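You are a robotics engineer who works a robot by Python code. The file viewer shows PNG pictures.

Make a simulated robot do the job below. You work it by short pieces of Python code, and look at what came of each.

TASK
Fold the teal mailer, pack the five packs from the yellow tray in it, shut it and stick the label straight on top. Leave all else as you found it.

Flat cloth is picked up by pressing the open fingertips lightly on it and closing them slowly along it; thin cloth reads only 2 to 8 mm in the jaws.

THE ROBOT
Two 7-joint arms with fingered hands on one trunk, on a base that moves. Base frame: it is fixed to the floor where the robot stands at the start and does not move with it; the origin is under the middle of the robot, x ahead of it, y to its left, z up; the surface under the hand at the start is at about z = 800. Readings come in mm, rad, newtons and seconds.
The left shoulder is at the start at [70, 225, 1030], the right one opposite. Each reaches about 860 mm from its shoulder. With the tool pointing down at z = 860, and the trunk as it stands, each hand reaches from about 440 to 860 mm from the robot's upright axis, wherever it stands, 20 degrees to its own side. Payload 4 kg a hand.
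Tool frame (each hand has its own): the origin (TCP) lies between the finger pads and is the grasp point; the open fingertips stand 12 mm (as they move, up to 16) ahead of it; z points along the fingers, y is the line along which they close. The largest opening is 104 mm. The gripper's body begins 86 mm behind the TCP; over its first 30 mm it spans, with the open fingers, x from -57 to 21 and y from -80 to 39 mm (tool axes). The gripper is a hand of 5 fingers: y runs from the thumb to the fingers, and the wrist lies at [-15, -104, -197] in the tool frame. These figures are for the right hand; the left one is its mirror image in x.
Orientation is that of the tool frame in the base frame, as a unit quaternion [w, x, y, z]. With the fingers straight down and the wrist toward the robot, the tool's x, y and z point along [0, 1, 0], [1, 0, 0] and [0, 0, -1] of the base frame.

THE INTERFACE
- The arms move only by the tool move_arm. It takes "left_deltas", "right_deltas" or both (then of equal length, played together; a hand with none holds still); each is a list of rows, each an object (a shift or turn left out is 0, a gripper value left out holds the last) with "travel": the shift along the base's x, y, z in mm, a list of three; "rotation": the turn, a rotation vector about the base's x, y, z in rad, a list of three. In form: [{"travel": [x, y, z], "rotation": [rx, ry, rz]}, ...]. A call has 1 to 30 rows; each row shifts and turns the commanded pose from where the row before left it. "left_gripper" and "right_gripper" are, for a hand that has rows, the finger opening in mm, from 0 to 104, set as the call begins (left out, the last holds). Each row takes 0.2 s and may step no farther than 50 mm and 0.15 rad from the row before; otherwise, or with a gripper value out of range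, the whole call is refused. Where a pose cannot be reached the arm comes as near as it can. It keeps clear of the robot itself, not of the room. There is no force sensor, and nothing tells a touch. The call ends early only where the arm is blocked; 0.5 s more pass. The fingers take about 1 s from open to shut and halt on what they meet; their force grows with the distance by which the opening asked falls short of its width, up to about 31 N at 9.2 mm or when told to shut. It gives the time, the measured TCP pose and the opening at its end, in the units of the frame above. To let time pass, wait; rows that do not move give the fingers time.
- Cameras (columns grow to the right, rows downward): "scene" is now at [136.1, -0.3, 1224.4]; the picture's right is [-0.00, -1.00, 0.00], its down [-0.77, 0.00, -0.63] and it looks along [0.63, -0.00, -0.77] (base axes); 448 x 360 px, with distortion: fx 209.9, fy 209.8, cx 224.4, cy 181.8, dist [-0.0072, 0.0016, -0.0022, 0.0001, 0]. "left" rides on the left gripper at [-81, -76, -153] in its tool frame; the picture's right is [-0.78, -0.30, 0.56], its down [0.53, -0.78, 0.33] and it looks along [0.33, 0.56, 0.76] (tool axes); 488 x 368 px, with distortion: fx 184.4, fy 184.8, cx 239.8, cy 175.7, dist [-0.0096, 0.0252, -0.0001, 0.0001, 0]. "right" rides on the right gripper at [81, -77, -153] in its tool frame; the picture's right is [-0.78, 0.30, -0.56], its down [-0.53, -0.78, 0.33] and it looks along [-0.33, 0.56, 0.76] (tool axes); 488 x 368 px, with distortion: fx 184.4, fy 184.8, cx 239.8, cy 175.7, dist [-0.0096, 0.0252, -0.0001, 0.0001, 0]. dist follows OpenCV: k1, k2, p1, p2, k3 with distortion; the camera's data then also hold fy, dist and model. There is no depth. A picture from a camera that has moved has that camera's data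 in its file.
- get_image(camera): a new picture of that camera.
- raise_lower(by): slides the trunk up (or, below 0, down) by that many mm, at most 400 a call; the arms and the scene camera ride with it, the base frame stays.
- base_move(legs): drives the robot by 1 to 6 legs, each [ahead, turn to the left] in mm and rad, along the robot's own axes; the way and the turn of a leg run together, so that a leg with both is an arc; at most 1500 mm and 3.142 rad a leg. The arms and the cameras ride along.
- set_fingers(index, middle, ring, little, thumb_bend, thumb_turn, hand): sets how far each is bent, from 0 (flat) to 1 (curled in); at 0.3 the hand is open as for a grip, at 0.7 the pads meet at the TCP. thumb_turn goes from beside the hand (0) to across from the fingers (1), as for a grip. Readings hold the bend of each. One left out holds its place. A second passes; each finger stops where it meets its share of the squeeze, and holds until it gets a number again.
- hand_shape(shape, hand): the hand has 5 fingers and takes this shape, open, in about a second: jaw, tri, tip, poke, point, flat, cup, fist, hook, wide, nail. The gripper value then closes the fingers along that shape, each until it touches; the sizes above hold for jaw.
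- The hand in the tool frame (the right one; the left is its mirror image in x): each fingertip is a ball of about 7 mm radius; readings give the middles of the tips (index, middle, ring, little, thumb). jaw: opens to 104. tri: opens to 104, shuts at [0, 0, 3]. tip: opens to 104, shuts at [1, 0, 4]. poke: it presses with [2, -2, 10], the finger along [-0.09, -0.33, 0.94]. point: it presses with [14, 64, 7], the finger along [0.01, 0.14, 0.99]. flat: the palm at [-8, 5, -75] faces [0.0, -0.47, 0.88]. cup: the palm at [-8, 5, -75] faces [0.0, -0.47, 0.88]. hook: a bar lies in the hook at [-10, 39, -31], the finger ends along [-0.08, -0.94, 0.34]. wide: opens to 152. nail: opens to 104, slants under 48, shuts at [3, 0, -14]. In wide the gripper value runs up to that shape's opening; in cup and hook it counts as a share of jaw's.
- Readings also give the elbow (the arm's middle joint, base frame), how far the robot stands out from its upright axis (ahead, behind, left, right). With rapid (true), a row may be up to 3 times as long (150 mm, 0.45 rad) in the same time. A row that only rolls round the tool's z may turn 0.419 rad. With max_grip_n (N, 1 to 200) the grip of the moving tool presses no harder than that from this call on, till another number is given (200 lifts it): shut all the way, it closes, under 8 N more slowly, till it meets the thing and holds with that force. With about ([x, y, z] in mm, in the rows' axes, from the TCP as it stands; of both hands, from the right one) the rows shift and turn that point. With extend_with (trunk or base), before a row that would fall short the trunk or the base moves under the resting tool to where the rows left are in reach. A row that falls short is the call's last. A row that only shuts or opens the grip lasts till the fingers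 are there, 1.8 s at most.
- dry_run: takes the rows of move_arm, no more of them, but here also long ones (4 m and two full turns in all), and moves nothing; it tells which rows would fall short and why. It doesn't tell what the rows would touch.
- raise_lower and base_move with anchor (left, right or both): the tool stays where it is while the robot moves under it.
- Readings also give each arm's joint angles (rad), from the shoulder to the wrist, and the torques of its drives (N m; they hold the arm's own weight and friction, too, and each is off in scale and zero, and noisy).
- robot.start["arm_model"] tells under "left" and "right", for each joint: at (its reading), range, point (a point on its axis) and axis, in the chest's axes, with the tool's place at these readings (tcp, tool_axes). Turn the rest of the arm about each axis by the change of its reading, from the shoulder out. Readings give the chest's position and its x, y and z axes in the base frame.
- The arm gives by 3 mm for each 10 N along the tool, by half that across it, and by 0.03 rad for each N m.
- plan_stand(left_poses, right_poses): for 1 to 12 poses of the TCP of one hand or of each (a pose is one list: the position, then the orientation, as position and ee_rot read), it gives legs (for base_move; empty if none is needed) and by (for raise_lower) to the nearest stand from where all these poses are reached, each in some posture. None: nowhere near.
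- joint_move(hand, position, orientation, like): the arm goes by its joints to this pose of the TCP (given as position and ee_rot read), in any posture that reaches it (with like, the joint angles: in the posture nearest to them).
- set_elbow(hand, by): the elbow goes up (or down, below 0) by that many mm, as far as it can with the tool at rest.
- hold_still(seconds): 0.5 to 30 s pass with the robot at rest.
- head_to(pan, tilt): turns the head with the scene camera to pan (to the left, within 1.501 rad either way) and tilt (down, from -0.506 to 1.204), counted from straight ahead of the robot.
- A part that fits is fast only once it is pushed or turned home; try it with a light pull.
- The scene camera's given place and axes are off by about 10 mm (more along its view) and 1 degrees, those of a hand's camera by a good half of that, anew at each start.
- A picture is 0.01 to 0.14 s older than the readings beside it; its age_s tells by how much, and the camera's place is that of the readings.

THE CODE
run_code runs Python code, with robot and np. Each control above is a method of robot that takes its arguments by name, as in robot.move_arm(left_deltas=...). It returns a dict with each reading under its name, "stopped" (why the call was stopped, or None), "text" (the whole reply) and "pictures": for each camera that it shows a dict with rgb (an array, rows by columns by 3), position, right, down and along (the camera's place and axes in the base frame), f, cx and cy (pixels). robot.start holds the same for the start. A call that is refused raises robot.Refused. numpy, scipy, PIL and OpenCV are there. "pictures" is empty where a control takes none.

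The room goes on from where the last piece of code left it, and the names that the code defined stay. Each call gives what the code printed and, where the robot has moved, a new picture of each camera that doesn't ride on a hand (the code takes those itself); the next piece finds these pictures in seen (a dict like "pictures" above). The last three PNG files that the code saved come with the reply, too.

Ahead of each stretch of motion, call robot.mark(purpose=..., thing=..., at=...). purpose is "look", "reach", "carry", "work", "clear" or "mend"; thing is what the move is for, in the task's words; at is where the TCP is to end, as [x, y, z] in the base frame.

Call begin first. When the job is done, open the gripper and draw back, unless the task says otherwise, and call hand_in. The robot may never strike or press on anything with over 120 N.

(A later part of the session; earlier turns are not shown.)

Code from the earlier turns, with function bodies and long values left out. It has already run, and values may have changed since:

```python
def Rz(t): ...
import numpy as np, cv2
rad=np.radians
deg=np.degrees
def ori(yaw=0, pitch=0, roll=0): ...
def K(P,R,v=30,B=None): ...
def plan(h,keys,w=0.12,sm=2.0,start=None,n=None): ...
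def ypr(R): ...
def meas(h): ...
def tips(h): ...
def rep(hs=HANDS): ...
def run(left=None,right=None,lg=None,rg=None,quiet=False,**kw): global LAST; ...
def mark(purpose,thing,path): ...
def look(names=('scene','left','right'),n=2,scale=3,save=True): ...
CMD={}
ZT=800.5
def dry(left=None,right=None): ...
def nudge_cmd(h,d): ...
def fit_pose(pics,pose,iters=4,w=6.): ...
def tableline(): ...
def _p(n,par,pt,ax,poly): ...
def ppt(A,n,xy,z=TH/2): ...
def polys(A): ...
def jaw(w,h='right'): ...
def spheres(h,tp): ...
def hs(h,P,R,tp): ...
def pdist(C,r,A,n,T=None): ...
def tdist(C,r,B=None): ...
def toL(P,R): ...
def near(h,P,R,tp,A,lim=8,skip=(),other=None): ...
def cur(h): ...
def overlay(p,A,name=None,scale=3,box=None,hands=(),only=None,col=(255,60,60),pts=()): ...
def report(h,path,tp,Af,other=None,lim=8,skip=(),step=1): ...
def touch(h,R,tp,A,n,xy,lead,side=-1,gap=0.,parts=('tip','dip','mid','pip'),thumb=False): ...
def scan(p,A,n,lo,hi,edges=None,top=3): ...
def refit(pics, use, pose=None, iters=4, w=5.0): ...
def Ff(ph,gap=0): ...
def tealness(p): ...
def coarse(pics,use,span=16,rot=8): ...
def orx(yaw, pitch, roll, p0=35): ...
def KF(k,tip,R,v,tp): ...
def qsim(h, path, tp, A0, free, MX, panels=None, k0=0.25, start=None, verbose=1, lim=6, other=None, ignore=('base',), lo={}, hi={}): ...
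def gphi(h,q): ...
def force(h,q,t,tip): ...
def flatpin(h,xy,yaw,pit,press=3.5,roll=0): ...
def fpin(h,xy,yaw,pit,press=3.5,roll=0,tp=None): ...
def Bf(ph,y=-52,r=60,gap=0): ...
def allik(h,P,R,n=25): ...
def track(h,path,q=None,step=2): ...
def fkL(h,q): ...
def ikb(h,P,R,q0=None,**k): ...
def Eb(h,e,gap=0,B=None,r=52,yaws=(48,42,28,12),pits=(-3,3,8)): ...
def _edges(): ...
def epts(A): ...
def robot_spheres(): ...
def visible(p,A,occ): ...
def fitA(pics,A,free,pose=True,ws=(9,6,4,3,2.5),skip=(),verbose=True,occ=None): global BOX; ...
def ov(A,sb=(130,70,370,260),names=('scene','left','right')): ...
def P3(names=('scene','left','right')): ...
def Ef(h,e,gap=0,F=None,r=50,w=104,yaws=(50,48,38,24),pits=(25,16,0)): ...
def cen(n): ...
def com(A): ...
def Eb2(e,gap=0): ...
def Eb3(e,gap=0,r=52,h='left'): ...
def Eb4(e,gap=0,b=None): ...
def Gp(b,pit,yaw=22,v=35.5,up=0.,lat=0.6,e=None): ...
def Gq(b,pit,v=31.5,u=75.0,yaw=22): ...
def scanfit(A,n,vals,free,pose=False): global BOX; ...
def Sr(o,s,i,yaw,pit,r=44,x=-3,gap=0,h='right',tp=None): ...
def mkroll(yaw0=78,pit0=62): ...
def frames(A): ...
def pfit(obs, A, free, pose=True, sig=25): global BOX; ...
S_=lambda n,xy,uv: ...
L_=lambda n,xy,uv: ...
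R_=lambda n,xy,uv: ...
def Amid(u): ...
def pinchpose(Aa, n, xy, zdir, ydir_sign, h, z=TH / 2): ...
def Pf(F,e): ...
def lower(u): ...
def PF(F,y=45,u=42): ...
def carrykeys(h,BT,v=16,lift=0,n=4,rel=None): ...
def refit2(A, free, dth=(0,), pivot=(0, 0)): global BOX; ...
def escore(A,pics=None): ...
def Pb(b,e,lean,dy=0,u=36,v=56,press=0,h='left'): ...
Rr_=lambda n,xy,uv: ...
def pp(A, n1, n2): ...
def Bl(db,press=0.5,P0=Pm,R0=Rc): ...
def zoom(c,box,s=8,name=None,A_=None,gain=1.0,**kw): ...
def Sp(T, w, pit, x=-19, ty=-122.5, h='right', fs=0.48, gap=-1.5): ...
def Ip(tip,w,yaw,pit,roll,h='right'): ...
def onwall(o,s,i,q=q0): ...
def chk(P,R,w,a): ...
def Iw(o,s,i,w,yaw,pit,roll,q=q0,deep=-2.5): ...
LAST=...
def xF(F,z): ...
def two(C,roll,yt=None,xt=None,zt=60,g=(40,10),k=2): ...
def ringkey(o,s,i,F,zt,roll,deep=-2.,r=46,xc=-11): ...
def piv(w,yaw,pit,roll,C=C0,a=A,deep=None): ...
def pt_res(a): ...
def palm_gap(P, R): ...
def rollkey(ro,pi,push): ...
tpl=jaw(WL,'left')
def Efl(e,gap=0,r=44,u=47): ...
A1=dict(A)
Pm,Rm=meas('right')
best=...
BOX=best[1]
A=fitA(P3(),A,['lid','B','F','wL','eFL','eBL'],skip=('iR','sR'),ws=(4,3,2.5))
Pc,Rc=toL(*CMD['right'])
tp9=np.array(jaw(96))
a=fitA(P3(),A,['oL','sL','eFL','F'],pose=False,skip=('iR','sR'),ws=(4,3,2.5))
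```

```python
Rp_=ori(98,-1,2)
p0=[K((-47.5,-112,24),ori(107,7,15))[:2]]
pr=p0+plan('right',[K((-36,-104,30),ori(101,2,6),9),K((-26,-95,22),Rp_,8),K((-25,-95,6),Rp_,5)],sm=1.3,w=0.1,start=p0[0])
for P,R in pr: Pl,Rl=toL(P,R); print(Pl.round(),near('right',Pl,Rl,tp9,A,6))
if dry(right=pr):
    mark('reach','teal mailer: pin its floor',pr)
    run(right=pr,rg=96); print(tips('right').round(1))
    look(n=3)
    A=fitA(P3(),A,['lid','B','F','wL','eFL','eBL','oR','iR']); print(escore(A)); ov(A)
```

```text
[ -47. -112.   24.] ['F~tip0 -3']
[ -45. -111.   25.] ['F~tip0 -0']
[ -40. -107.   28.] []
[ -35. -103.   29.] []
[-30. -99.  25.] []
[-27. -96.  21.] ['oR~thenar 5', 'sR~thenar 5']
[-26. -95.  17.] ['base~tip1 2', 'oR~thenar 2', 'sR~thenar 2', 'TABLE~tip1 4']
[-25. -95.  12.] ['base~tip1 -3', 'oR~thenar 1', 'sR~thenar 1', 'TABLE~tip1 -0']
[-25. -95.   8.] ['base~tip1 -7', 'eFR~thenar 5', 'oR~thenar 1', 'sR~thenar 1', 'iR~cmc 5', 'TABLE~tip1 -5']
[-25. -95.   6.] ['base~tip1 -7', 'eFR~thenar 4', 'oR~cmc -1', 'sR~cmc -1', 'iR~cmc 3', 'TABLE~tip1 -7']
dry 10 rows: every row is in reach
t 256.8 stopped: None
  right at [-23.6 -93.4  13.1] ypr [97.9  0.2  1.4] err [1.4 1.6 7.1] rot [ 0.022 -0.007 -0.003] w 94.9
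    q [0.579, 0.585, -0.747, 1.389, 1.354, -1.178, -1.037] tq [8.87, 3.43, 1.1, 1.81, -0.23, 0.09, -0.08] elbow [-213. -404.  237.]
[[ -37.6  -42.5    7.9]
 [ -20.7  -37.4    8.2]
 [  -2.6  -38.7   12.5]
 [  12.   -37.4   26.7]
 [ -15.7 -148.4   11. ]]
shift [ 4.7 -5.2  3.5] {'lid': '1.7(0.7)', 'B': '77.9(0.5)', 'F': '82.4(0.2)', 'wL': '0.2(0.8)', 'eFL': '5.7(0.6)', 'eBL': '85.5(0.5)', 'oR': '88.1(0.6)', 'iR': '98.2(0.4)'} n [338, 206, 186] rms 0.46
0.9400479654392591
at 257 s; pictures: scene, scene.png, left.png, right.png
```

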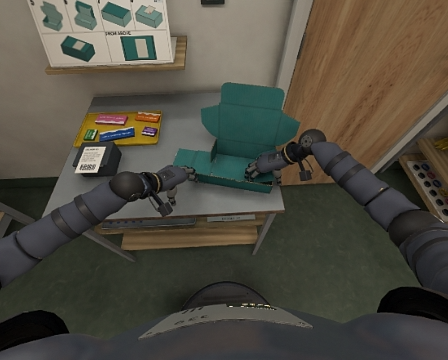

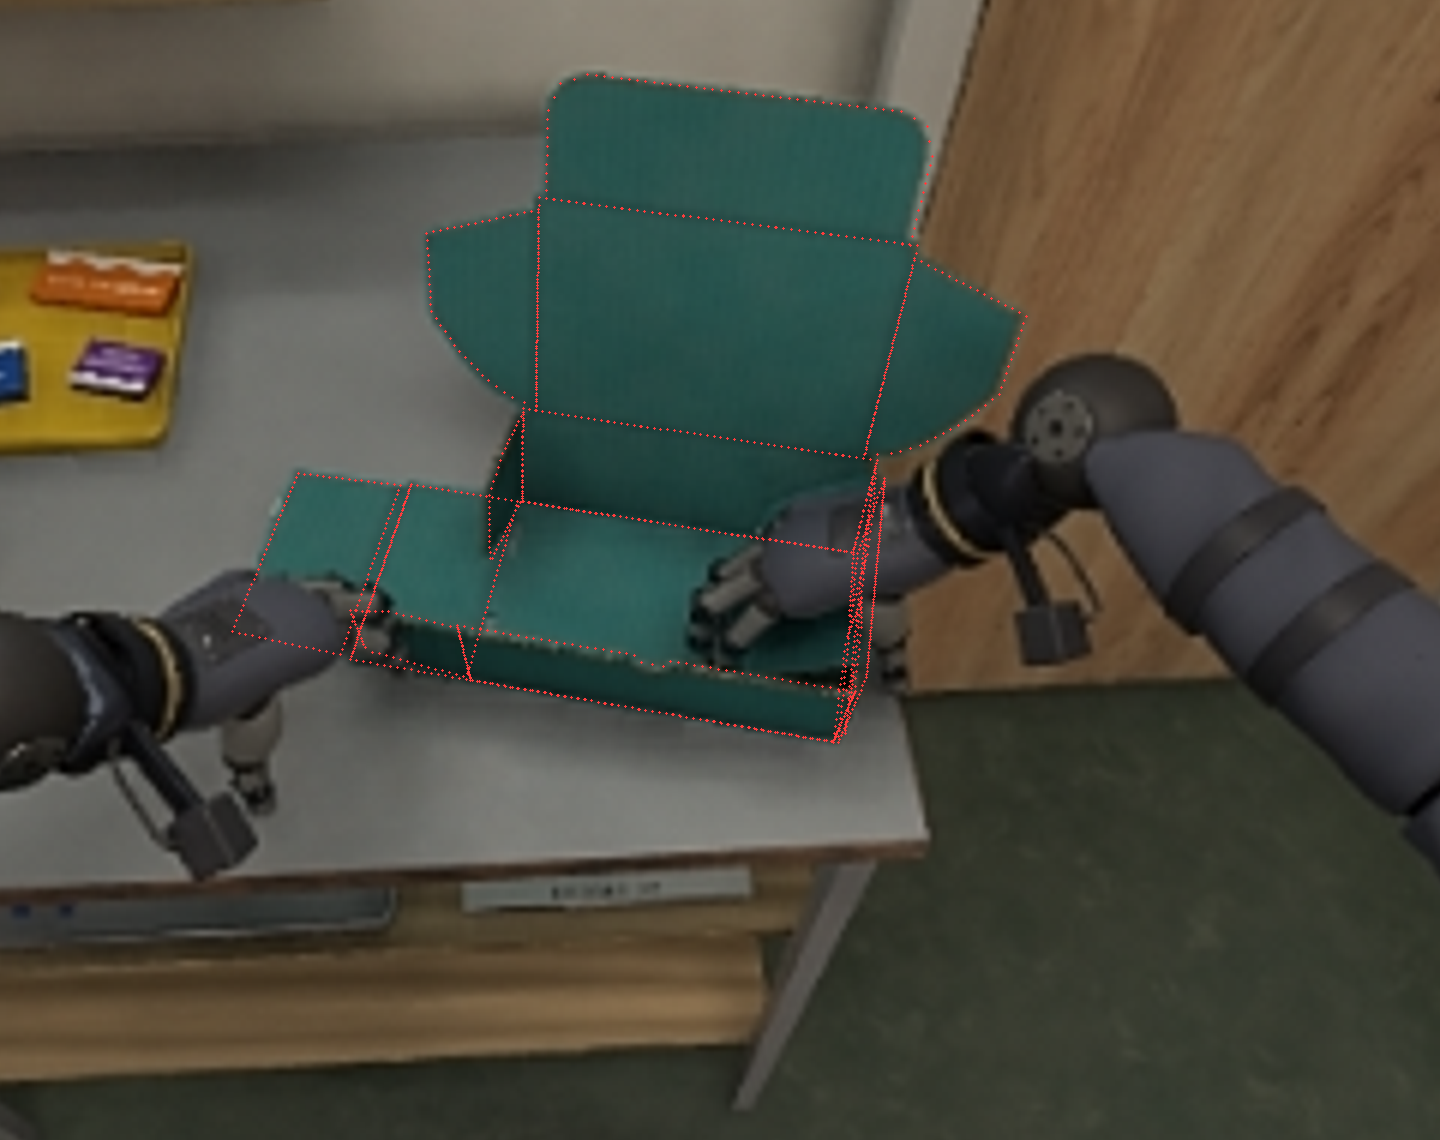

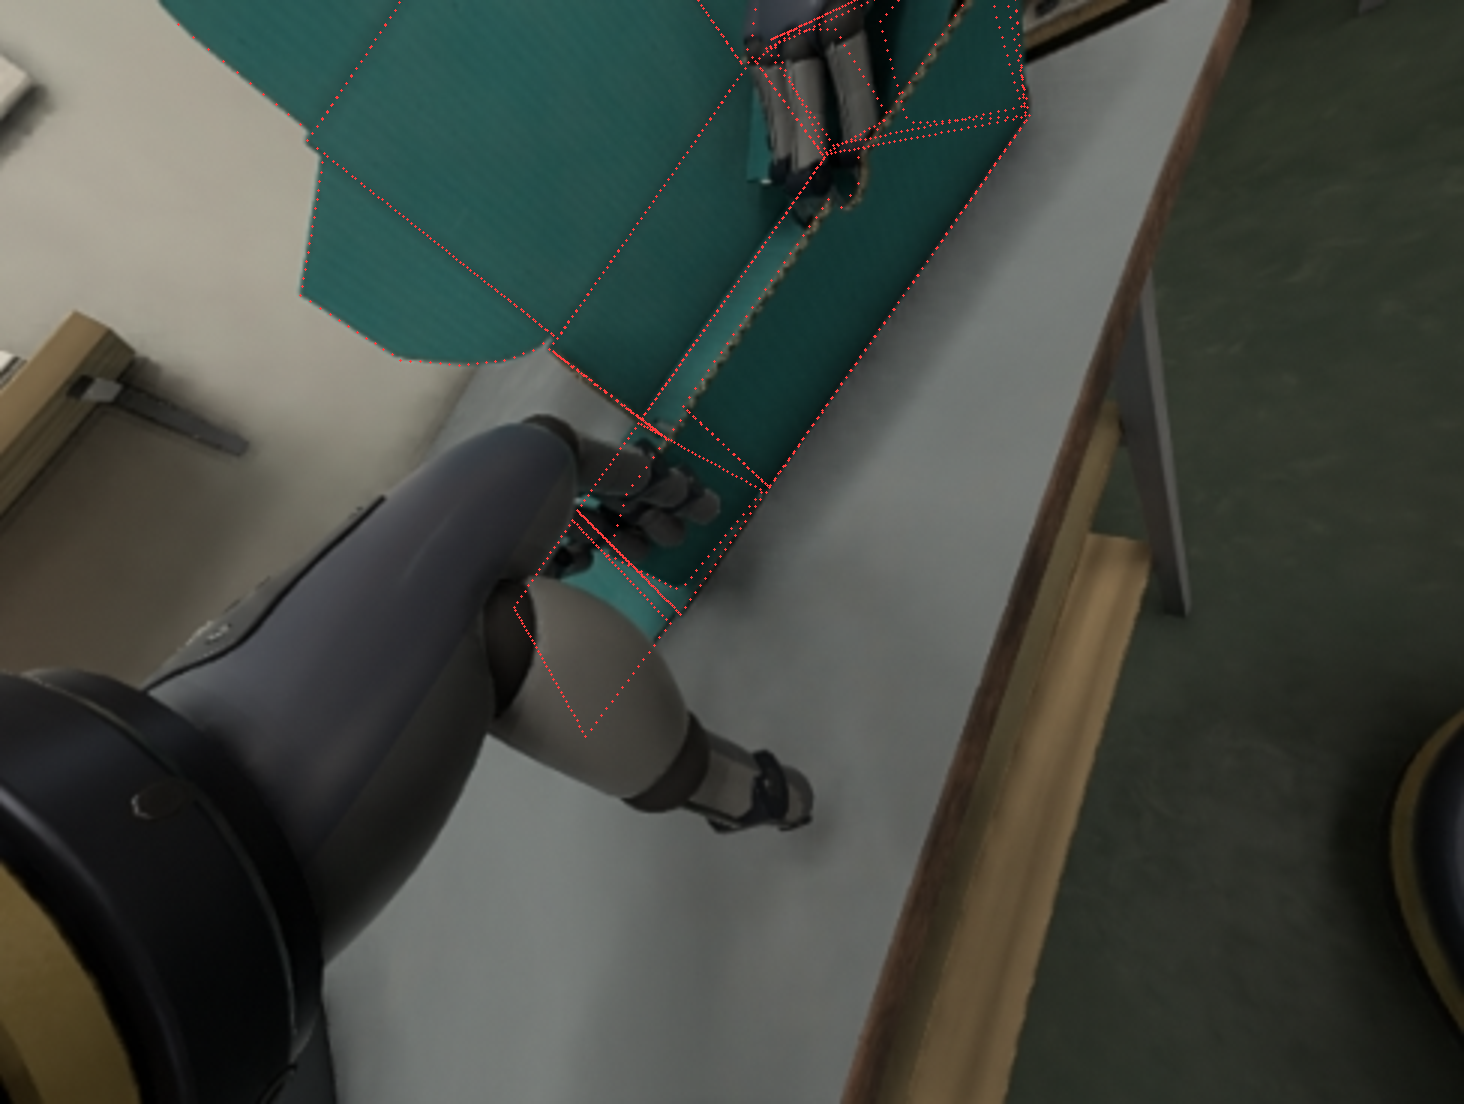

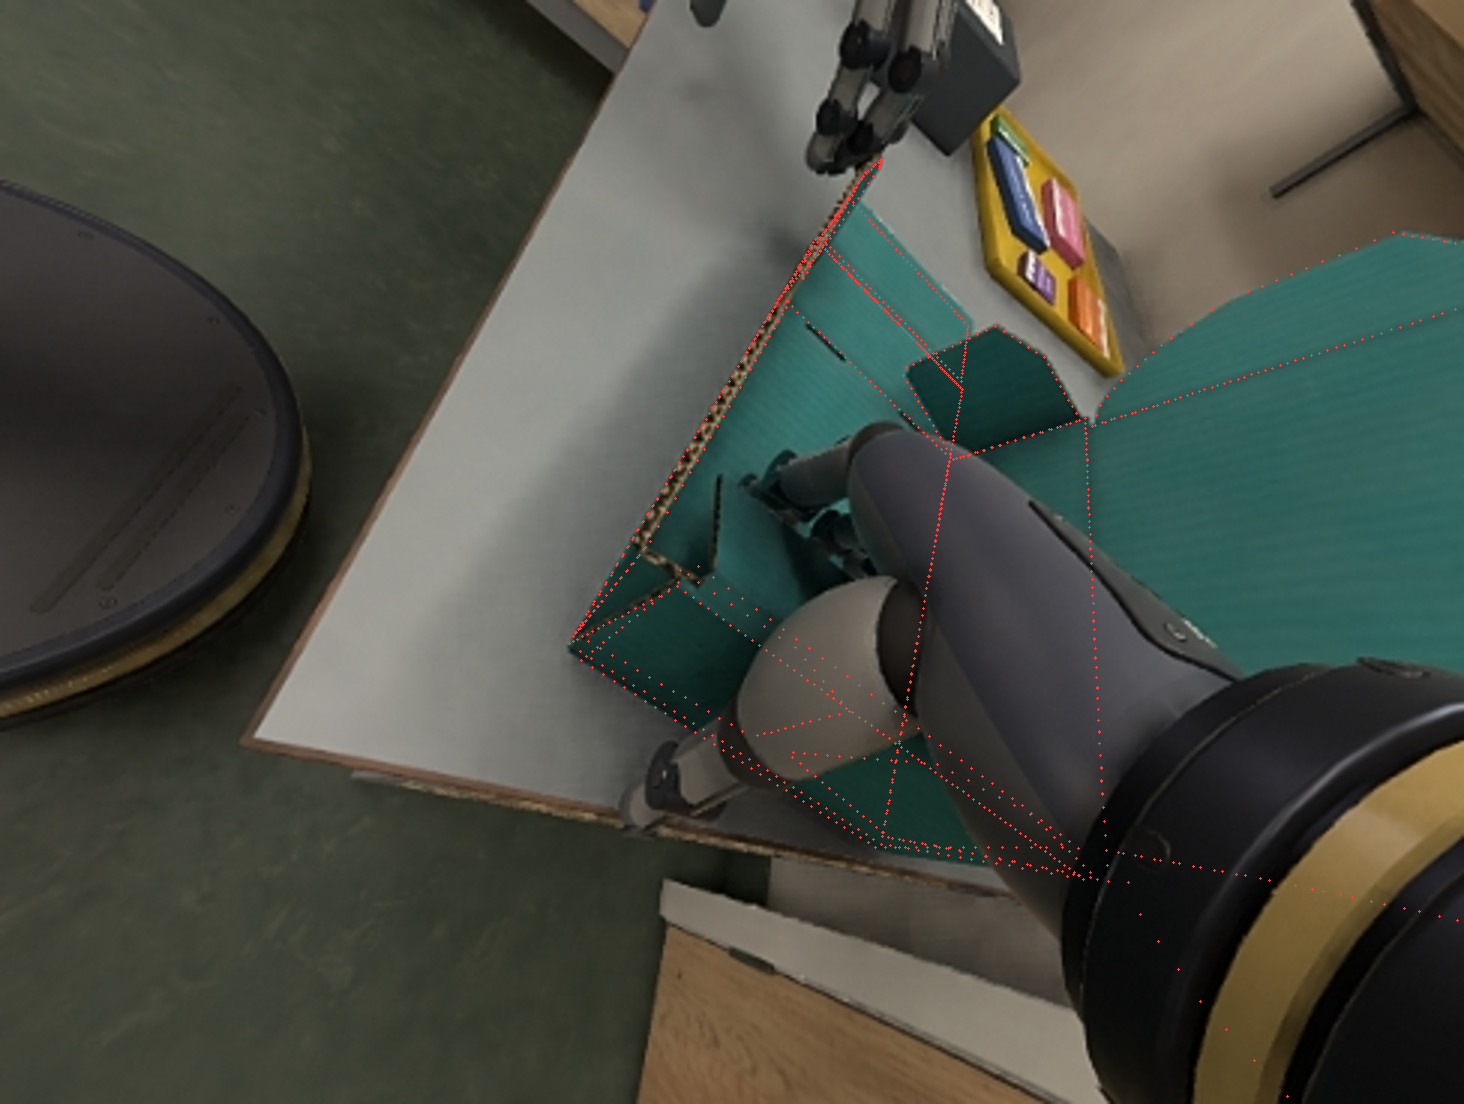

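```python
best=None
for s_,i_ in ((45,65),(45,75),(50,80),(55,85)):
    a=fitA(P3(),dict(A,sR=s_,iR=i_,oR=88),['iR','oR'],pose=False,ws=(5,4,3,2.5)); s=escore(a); print(s_,round(s,3))
    if best is None or s>best[0]: best=(s,a)
A=best[1]; print(polys(A)['iR'].round()); print(near('right',*toL(*meas('right')),LAST['right_fingertips'],A,10))
zoom('right',(190,130,310,240),10,'right',A,gain=2.0)
A1=dict(A)
ks=[K(*Efl(e),v) for e,v in ((8,12),(22,18),(42,22),(65,22),(90,22),(115,20),(140,18),(158,13),(169,7))]
pb=plan('left',ks,sm=1.5,w=0.12)
kb=[K(*Efl(e),v) for e,v in ((150,18),(120,26),(95,26))]+[K(*Efl(80,gap=6),22)]
pc=plan('left',kb,sm=1.5,w=0.14,start=pb[-1])
res,mx=qsim('left',pb+pc,tpl,A1,['eFL','eBL'],dict(eFL=15,eBL=180),lim=8,other=cur('right'),lo={'eFL':-15},verbose=1)
dry(left=pb+pc)
```

```text
shift [ 0. -0.  0.] {'iR': '77.9(0.7)', 'oR': '88.5(0.5)'} n [346, 208, 199] rms 0.46
45 0.933
shift [ 0. -0.  0.] {'iR': '80.3(0.5)', 'oR': '88.5(0.4)'} n [342, 208, 203] rms 0.46
45 0.943
shift [ 0. -0.  0.] {'iR': '75.6(0.4)', 'oR': '88.4(0.4)'} n [344, 207, 203] rms 0.46
50 0.945
shift [ 0. -0.  0.] {'iR': '70.7(0.4)', 'oR': '88.3(0.4)'} n [343, 207, 203] rms 0.46
55 0.946
[[ -69. -109.   79.]
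 [  69. -109.   79.]
 [  66.  -50.   39.]
 [ -66.  -50.   39.]]
['base~tip0 -1', 'eFR~thenar -2', 'oR~thenar -8', 'sR~thenar -8', 'iR~thenar -3', 'TABLE~tip0 1']
0 [-143.  172.   50.] {'eFL': 6, 'eBL': 85} ['eFL~tip2 3']
1 [-141.  178.   45.] {'eFL': 6, 'eBL': 84} ['eFL~dip2 1']
2 [-138.  184.   40.] {'eFL': 8, 'eBL': 84} ['eFL~dip2 -0']
3 [-133.  190.   37.] {'eFL': 11, 'eBL': 84} ['eFL~dip2 -0']
4 [-119.  195.   38.] {'eFL': 21, 'eBL': 83} ['eFL~dip2 -0']
5 [-100.  194.   41.] {'eFL': 36, 'eBL': 83} ['eFL~dip1 -0']
6 [-81. 184.  45.] {'eFL': 56, 'eBL': 83} ['eFL~dip1 -0']
7 [-72. 167.  49.] {'eFL': 81, 'eBL': 82} ['eFL~dip0 -0']
8 [-72. 147.  51.] {'eFL': 102, 'eBL': 82} ['eFL~dip0 -0']
9 [-77. 129.  52.] {'eFL': 120, 'eBL': 82} ['eFL~dip0 -0']
10 [-85. 113.  53.] {'eFL': 136, 'eBL': 82} ['eFL~dip0 -0']
11 [-94. 102.  53.] {'eFL': 149, 'eBL': 82} ['eFL~tip0 -0']
12 [-102.   94.   53.] {'eFL': 160, 'eBL': 81} ['eFL~tip0 -0']
13 [-107.   90.   53.] {'eFL': 166, 'eBL': 81} ['eFL~tip0 -0']
14 [-109.   88.   53.] {'eFL': 169, 'eBL': 81} ['eFL~tip0 -0']
15 [-105.   92.   53.] {'eFL': 163, 'eBL': 81} ['eFL~tip0 -0']
16 [-93. 105.  53.] {'eFL': 146, 'eBL': 81} ['eFL~tip0 -0']
17 [-80. 124.  52.] {'eFL': 125, 'eBL': 81} ['eFL~dip0 -0']
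18 [-72. 147.  51.] {'eFL': 102, 'eBL': 80} ['eFL~dip0 -0']
19 [-71. 167.  50.] {'eFL': 81, 'eBL': 80} ['eFL~dip0 0']
20 [-72. 174.  49.] {'eFL': 81, 'eBL': 80} ['eFL~dip0 6']
dry 21 rows: every row is in reach
at 257 s; pictures: scene, right.png
```

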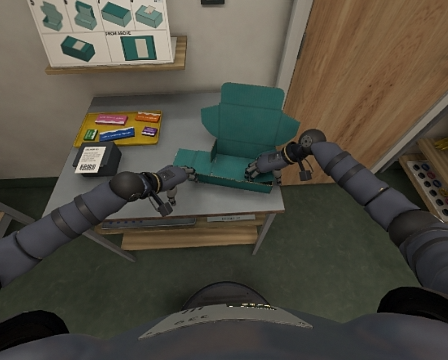

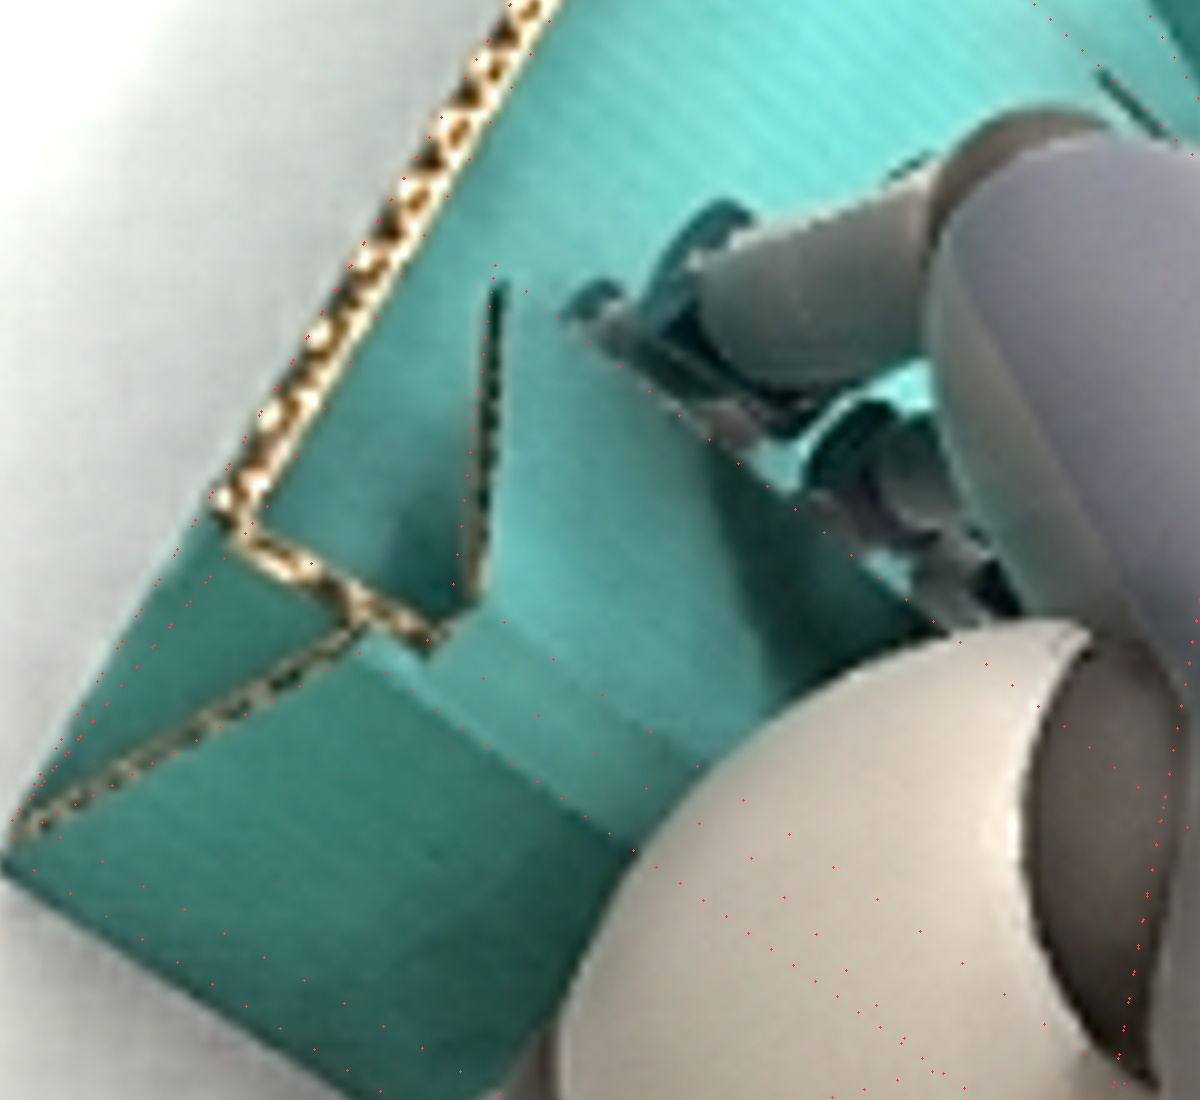

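View /workdir/runs/start0/lib1.py

```text
     1	
     2	import numpy as np, cv2
     3	from PIL import Image
     4	from scipy.spatial.transform import Rotation as Rot
     5	from scipy.optimize import least_squares
     6	from scipy.ndimage import map_coordinates
     7	def q2R(q): return Rot.from_quat([q[1],q[2],q[3],q[0]]).as_matrix()
     8	def R2q(R):
     9	    q=Rot.from_matrix(R).as_quat(); return [float(q[3]),float(q[0]),float(q[1]),float(q[2])]
    10	def rv(v): return Rot.from_rotvec(v).as_matrix()
    11	def Rx(t): return rv([t,0,0])
    12	def Ry(t): return rv([0,t,0])
    13	rad=np.radians; deg=np.degrees
    14	def corr(p,e):
    15	    # e: shift (mm) and turn (rad) in the camera's own axes
    16	    A=np.stack([p['right'],p['down'],p['along']],1); A=Rot.from_matrix(A).as_matrix()
    17	    q=dict(p); q['position']=p['position']+A@np.asarray(e[:3]); B=A@rv(e[3:6])
    18	    q['right'],q['down'],q['along']=B[:,0],B[:,1],B[:,2]; return q
    19	DIM=dict(hx=72.5,hy=111.5,wy=109.,Hf=73.5,Hb=73.5,ear=67.,Ho=74.5,st=6.,Hi=71.,ly=101.,LL=141.,wing=65.,tuck=68.,ty=96.,ix0=69.5,ix1=66.,sy=105.5)
    20	def flat_edges(D):
    21	    hx,hy,wy=D['hx'],D['hy'],D['wy']; xf=-hx-D['Hf']; xb=hx+D['Hb']; xl=xb+D['LL']; xt=xl+D['tuck']
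    22	    yo=hy+D['Ho']; ys=yo+D['st']; yi=ys+D['Hi']; ye=wy+D['ear']; yw=D['ly']+D['wing']
    23	    E=[]
    24	    for s in (1,-1):
    25	        def add(t,a,b,n=None): E.append((t,np.array([a[0],s*a[1]]),np.array([b[0],s*b[1]]),None if n is None else np.array([n[0],s*n[1]])))
    26	        add('o',(xf,15),(xf,wy-5),(-1,0)); add('o',(-hx-10,ye),(-hx-50,ye),(0,1)); add('o',(hx+10,ye),(hx+50,ye),(0,1))
    27	        add('o',(D['ix0'],ys),(D['ix1'],yi-3),(1,0)); add('o',(-D['ix0'],ys),(-D['ix1'],yi-3),(-1,0)); add('o',(-18,yi),(18,yi),(0,1))
    28	        add('o',(xb+68,yw),(xb+104,yw),(0,1)); add('o',(xl+6,D['ty']),(xl+42,D['ty']),(0,1)); add('o',(xt,0),(xt,70),(1,0))
    29	        add('c',(hx,0),(hx,100)); add('c',(-hx,0),(-hx,100)); add('c',(xb,0),(xb,95)); add('c',(xl,0),(xl,90))
    30	        add('c',(hx+8,wy),(xb-8,wy)); add('c',(-hx-8,wy),(xf+8,wy)); add('c',(xb+10,D['ly']),(xl-15,D['ly'])); add('c',(-16,hy),(16,hy))
    31	        add('c',(-60,yo),(60,yo)); add('c',(-60,ys),(60,ys))
    32	    return E
    33	def flat_samples(D):
    34	    out=[]
    35	    for t,a,b,n in flat_edges(D):
    36	        d=(b-a)/np.linalg.norm(b-a); nn=np.array([-d[1],d[0]])
    37	        if n is not None and nn@n<0: nn=-nn
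    38	        for u in np.linspace(0,1,7): out.append((t,a+u*(b-a),nn))
    39	    return out
    40	
```

```python
import inspect
import types
fs=[n for n,v in globals().items() if isinstance(v,types.FunctionType)]
print(fs)
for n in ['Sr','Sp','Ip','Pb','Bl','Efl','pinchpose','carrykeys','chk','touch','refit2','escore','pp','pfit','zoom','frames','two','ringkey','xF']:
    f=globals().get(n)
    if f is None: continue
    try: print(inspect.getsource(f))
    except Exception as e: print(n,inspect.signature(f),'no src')
print(A,BOX,deg(BOX[3]))
look(); ov(A)
```

```text
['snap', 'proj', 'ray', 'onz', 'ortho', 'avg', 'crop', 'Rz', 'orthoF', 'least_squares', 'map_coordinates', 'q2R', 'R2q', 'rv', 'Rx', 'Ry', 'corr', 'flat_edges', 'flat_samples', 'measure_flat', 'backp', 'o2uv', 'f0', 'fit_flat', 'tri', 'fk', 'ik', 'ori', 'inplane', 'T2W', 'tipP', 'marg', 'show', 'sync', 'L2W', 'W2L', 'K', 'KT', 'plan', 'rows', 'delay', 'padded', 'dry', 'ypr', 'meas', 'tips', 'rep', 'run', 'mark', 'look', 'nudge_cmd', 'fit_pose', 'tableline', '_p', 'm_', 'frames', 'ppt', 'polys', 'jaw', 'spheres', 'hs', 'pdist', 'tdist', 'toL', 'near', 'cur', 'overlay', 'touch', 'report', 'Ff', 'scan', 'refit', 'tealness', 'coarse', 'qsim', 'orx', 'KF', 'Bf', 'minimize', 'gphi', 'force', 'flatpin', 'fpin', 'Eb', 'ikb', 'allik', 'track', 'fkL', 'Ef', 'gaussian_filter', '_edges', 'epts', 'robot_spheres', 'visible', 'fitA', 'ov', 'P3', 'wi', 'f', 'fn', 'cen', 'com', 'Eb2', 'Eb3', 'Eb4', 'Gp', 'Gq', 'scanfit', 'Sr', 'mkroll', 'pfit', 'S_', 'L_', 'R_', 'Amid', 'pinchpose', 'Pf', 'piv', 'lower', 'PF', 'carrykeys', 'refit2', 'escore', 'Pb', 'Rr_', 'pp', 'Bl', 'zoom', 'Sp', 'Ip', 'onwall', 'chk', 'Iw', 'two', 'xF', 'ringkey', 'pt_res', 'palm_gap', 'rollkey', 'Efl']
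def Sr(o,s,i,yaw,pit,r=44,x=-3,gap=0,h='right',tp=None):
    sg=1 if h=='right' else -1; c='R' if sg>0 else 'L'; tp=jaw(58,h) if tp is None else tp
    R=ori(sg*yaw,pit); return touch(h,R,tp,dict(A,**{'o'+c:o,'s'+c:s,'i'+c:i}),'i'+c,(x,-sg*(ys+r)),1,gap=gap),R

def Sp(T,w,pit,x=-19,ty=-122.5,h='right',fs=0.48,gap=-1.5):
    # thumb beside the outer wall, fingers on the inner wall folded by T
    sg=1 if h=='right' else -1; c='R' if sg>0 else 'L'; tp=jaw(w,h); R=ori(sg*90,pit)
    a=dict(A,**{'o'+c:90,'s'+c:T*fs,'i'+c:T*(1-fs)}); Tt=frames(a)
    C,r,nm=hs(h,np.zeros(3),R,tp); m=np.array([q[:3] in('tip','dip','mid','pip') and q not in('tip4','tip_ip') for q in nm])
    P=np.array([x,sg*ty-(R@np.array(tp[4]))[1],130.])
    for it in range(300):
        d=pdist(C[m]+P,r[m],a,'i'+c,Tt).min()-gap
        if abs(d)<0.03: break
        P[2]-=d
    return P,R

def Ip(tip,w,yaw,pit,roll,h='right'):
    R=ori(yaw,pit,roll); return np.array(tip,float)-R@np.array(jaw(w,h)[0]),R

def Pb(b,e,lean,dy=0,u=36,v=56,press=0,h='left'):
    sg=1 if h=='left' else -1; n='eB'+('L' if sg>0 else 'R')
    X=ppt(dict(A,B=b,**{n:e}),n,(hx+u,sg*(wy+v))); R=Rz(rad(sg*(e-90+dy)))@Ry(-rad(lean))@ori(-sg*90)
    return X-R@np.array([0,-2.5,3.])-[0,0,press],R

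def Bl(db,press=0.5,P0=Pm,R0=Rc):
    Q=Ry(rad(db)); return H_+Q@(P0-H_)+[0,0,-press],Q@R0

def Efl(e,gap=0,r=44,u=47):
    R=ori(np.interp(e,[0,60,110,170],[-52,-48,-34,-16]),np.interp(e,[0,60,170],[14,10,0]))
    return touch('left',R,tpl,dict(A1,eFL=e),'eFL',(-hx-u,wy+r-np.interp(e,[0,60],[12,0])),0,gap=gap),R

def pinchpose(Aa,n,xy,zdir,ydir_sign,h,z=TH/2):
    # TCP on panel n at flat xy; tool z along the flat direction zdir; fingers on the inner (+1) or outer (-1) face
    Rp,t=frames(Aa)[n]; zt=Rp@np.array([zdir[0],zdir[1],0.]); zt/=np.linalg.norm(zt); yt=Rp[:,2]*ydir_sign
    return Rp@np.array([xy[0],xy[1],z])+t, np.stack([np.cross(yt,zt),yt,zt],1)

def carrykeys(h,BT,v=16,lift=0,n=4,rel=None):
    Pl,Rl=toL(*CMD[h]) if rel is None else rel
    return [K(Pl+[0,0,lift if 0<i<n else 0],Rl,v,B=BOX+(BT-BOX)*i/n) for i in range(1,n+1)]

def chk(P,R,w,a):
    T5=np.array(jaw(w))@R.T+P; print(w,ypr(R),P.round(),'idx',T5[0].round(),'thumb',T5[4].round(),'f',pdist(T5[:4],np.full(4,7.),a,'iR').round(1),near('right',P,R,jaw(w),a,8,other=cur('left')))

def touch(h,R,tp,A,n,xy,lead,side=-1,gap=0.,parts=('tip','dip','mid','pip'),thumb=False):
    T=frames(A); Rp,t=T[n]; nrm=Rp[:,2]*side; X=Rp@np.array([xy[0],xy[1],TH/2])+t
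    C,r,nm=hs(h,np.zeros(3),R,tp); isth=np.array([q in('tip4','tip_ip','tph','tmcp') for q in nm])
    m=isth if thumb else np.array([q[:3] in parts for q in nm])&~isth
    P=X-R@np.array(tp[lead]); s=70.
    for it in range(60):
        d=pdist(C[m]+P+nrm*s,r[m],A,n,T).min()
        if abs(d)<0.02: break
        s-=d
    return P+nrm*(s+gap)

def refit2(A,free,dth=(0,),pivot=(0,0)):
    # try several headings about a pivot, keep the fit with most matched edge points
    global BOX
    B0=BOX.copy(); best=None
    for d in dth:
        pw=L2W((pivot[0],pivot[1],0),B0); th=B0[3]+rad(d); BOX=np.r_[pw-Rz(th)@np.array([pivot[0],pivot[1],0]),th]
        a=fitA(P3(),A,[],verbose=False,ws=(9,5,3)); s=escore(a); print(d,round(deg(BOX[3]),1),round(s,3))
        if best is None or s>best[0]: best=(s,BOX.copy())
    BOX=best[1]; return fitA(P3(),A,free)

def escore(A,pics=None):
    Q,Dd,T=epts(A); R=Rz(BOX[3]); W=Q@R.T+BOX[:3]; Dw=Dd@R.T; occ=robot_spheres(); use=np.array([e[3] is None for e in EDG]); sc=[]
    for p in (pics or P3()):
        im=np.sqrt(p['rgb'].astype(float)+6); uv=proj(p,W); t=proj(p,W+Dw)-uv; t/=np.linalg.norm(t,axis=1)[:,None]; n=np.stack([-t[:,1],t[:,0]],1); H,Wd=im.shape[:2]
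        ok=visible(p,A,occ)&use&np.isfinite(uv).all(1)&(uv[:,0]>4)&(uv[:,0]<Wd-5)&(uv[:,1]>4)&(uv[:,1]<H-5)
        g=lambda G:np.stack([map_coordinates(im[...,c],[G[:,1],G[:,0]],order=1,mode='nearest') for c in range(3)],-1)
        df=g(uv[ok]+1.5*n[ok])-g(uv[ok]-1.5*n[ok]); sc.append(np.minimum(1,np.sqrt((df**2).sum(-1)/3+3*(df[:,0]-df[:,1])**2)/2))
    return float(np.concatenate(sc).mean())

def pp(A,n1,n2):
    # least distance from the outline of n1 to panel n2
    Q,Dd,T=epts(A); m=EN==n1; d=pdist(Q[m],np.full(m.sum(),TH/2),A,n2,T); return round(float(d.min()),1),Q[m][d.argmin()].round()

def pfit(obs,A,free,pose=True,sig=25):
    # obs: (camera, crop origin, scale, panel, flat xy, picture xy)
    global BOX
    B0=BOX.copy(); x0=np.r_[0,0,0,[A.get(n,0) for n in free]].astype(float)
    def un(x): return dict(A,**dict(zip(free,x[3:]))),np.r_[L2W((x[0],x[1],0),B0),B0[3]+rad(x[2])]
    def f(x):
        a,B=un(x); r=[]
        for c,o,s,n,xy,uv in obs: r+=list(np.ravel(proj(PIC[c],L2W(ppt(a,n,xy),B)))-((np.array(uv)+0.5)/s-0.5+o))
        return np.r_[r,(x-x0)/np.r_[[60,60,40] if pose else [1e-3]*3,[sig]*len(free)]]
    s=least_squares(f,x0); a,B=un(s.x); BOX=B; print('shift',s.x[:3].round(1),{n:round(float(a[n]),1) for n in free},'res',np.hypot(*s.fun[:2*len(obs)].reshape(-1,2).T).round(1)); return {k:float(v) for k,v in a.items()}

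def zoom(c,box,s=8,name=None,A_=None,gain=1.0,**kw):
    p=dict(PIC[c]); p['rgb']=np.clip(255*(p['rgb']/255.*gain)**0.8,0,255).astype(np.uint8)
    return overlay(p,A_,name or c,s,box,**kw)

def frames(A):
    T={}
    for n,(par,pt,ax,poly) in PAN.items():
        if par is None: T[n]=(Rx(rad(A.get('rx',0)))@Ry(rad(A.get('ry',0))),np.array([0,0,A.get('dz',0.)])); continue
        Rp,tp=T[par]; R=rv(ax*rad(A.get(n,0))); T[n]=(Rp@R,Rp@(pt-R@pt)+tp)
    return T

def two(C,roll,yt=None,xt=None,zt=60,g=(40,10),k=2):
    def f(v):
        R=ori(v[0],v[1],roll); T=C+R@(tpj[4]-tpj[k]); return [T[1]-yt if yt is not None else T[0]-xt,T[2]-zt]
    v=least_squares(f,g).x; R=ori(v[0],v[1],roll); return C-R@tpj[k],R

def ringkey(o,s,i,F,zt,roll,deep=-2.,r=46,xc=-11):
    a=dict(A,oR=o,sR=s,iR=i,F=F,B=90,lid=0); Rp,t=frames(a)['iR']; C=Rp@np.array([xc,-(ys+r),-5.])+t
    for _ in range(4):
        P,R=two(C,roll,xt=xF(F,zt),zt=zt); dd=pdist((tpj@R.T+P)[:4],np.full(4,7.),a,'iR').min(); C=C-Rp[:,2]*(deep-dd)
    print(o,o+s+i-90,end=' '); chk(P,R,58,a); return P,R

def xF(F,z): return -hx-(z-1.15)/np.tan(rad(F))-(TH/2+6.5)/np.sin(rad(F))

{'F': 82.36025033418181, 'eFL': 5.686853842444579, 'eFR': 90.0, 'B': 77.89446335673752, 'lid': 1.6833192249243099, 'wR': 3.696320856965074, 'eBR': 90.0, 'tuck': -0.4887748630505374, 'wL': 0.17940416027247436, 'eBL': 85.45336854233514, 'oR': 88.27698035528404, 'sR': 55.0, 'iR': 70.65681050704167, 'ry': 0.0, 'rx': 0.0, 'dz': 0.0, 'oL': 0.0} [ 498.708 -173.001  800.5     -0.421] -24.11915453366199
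at 257 s; pictures: scene.png, left.png, right.png
```

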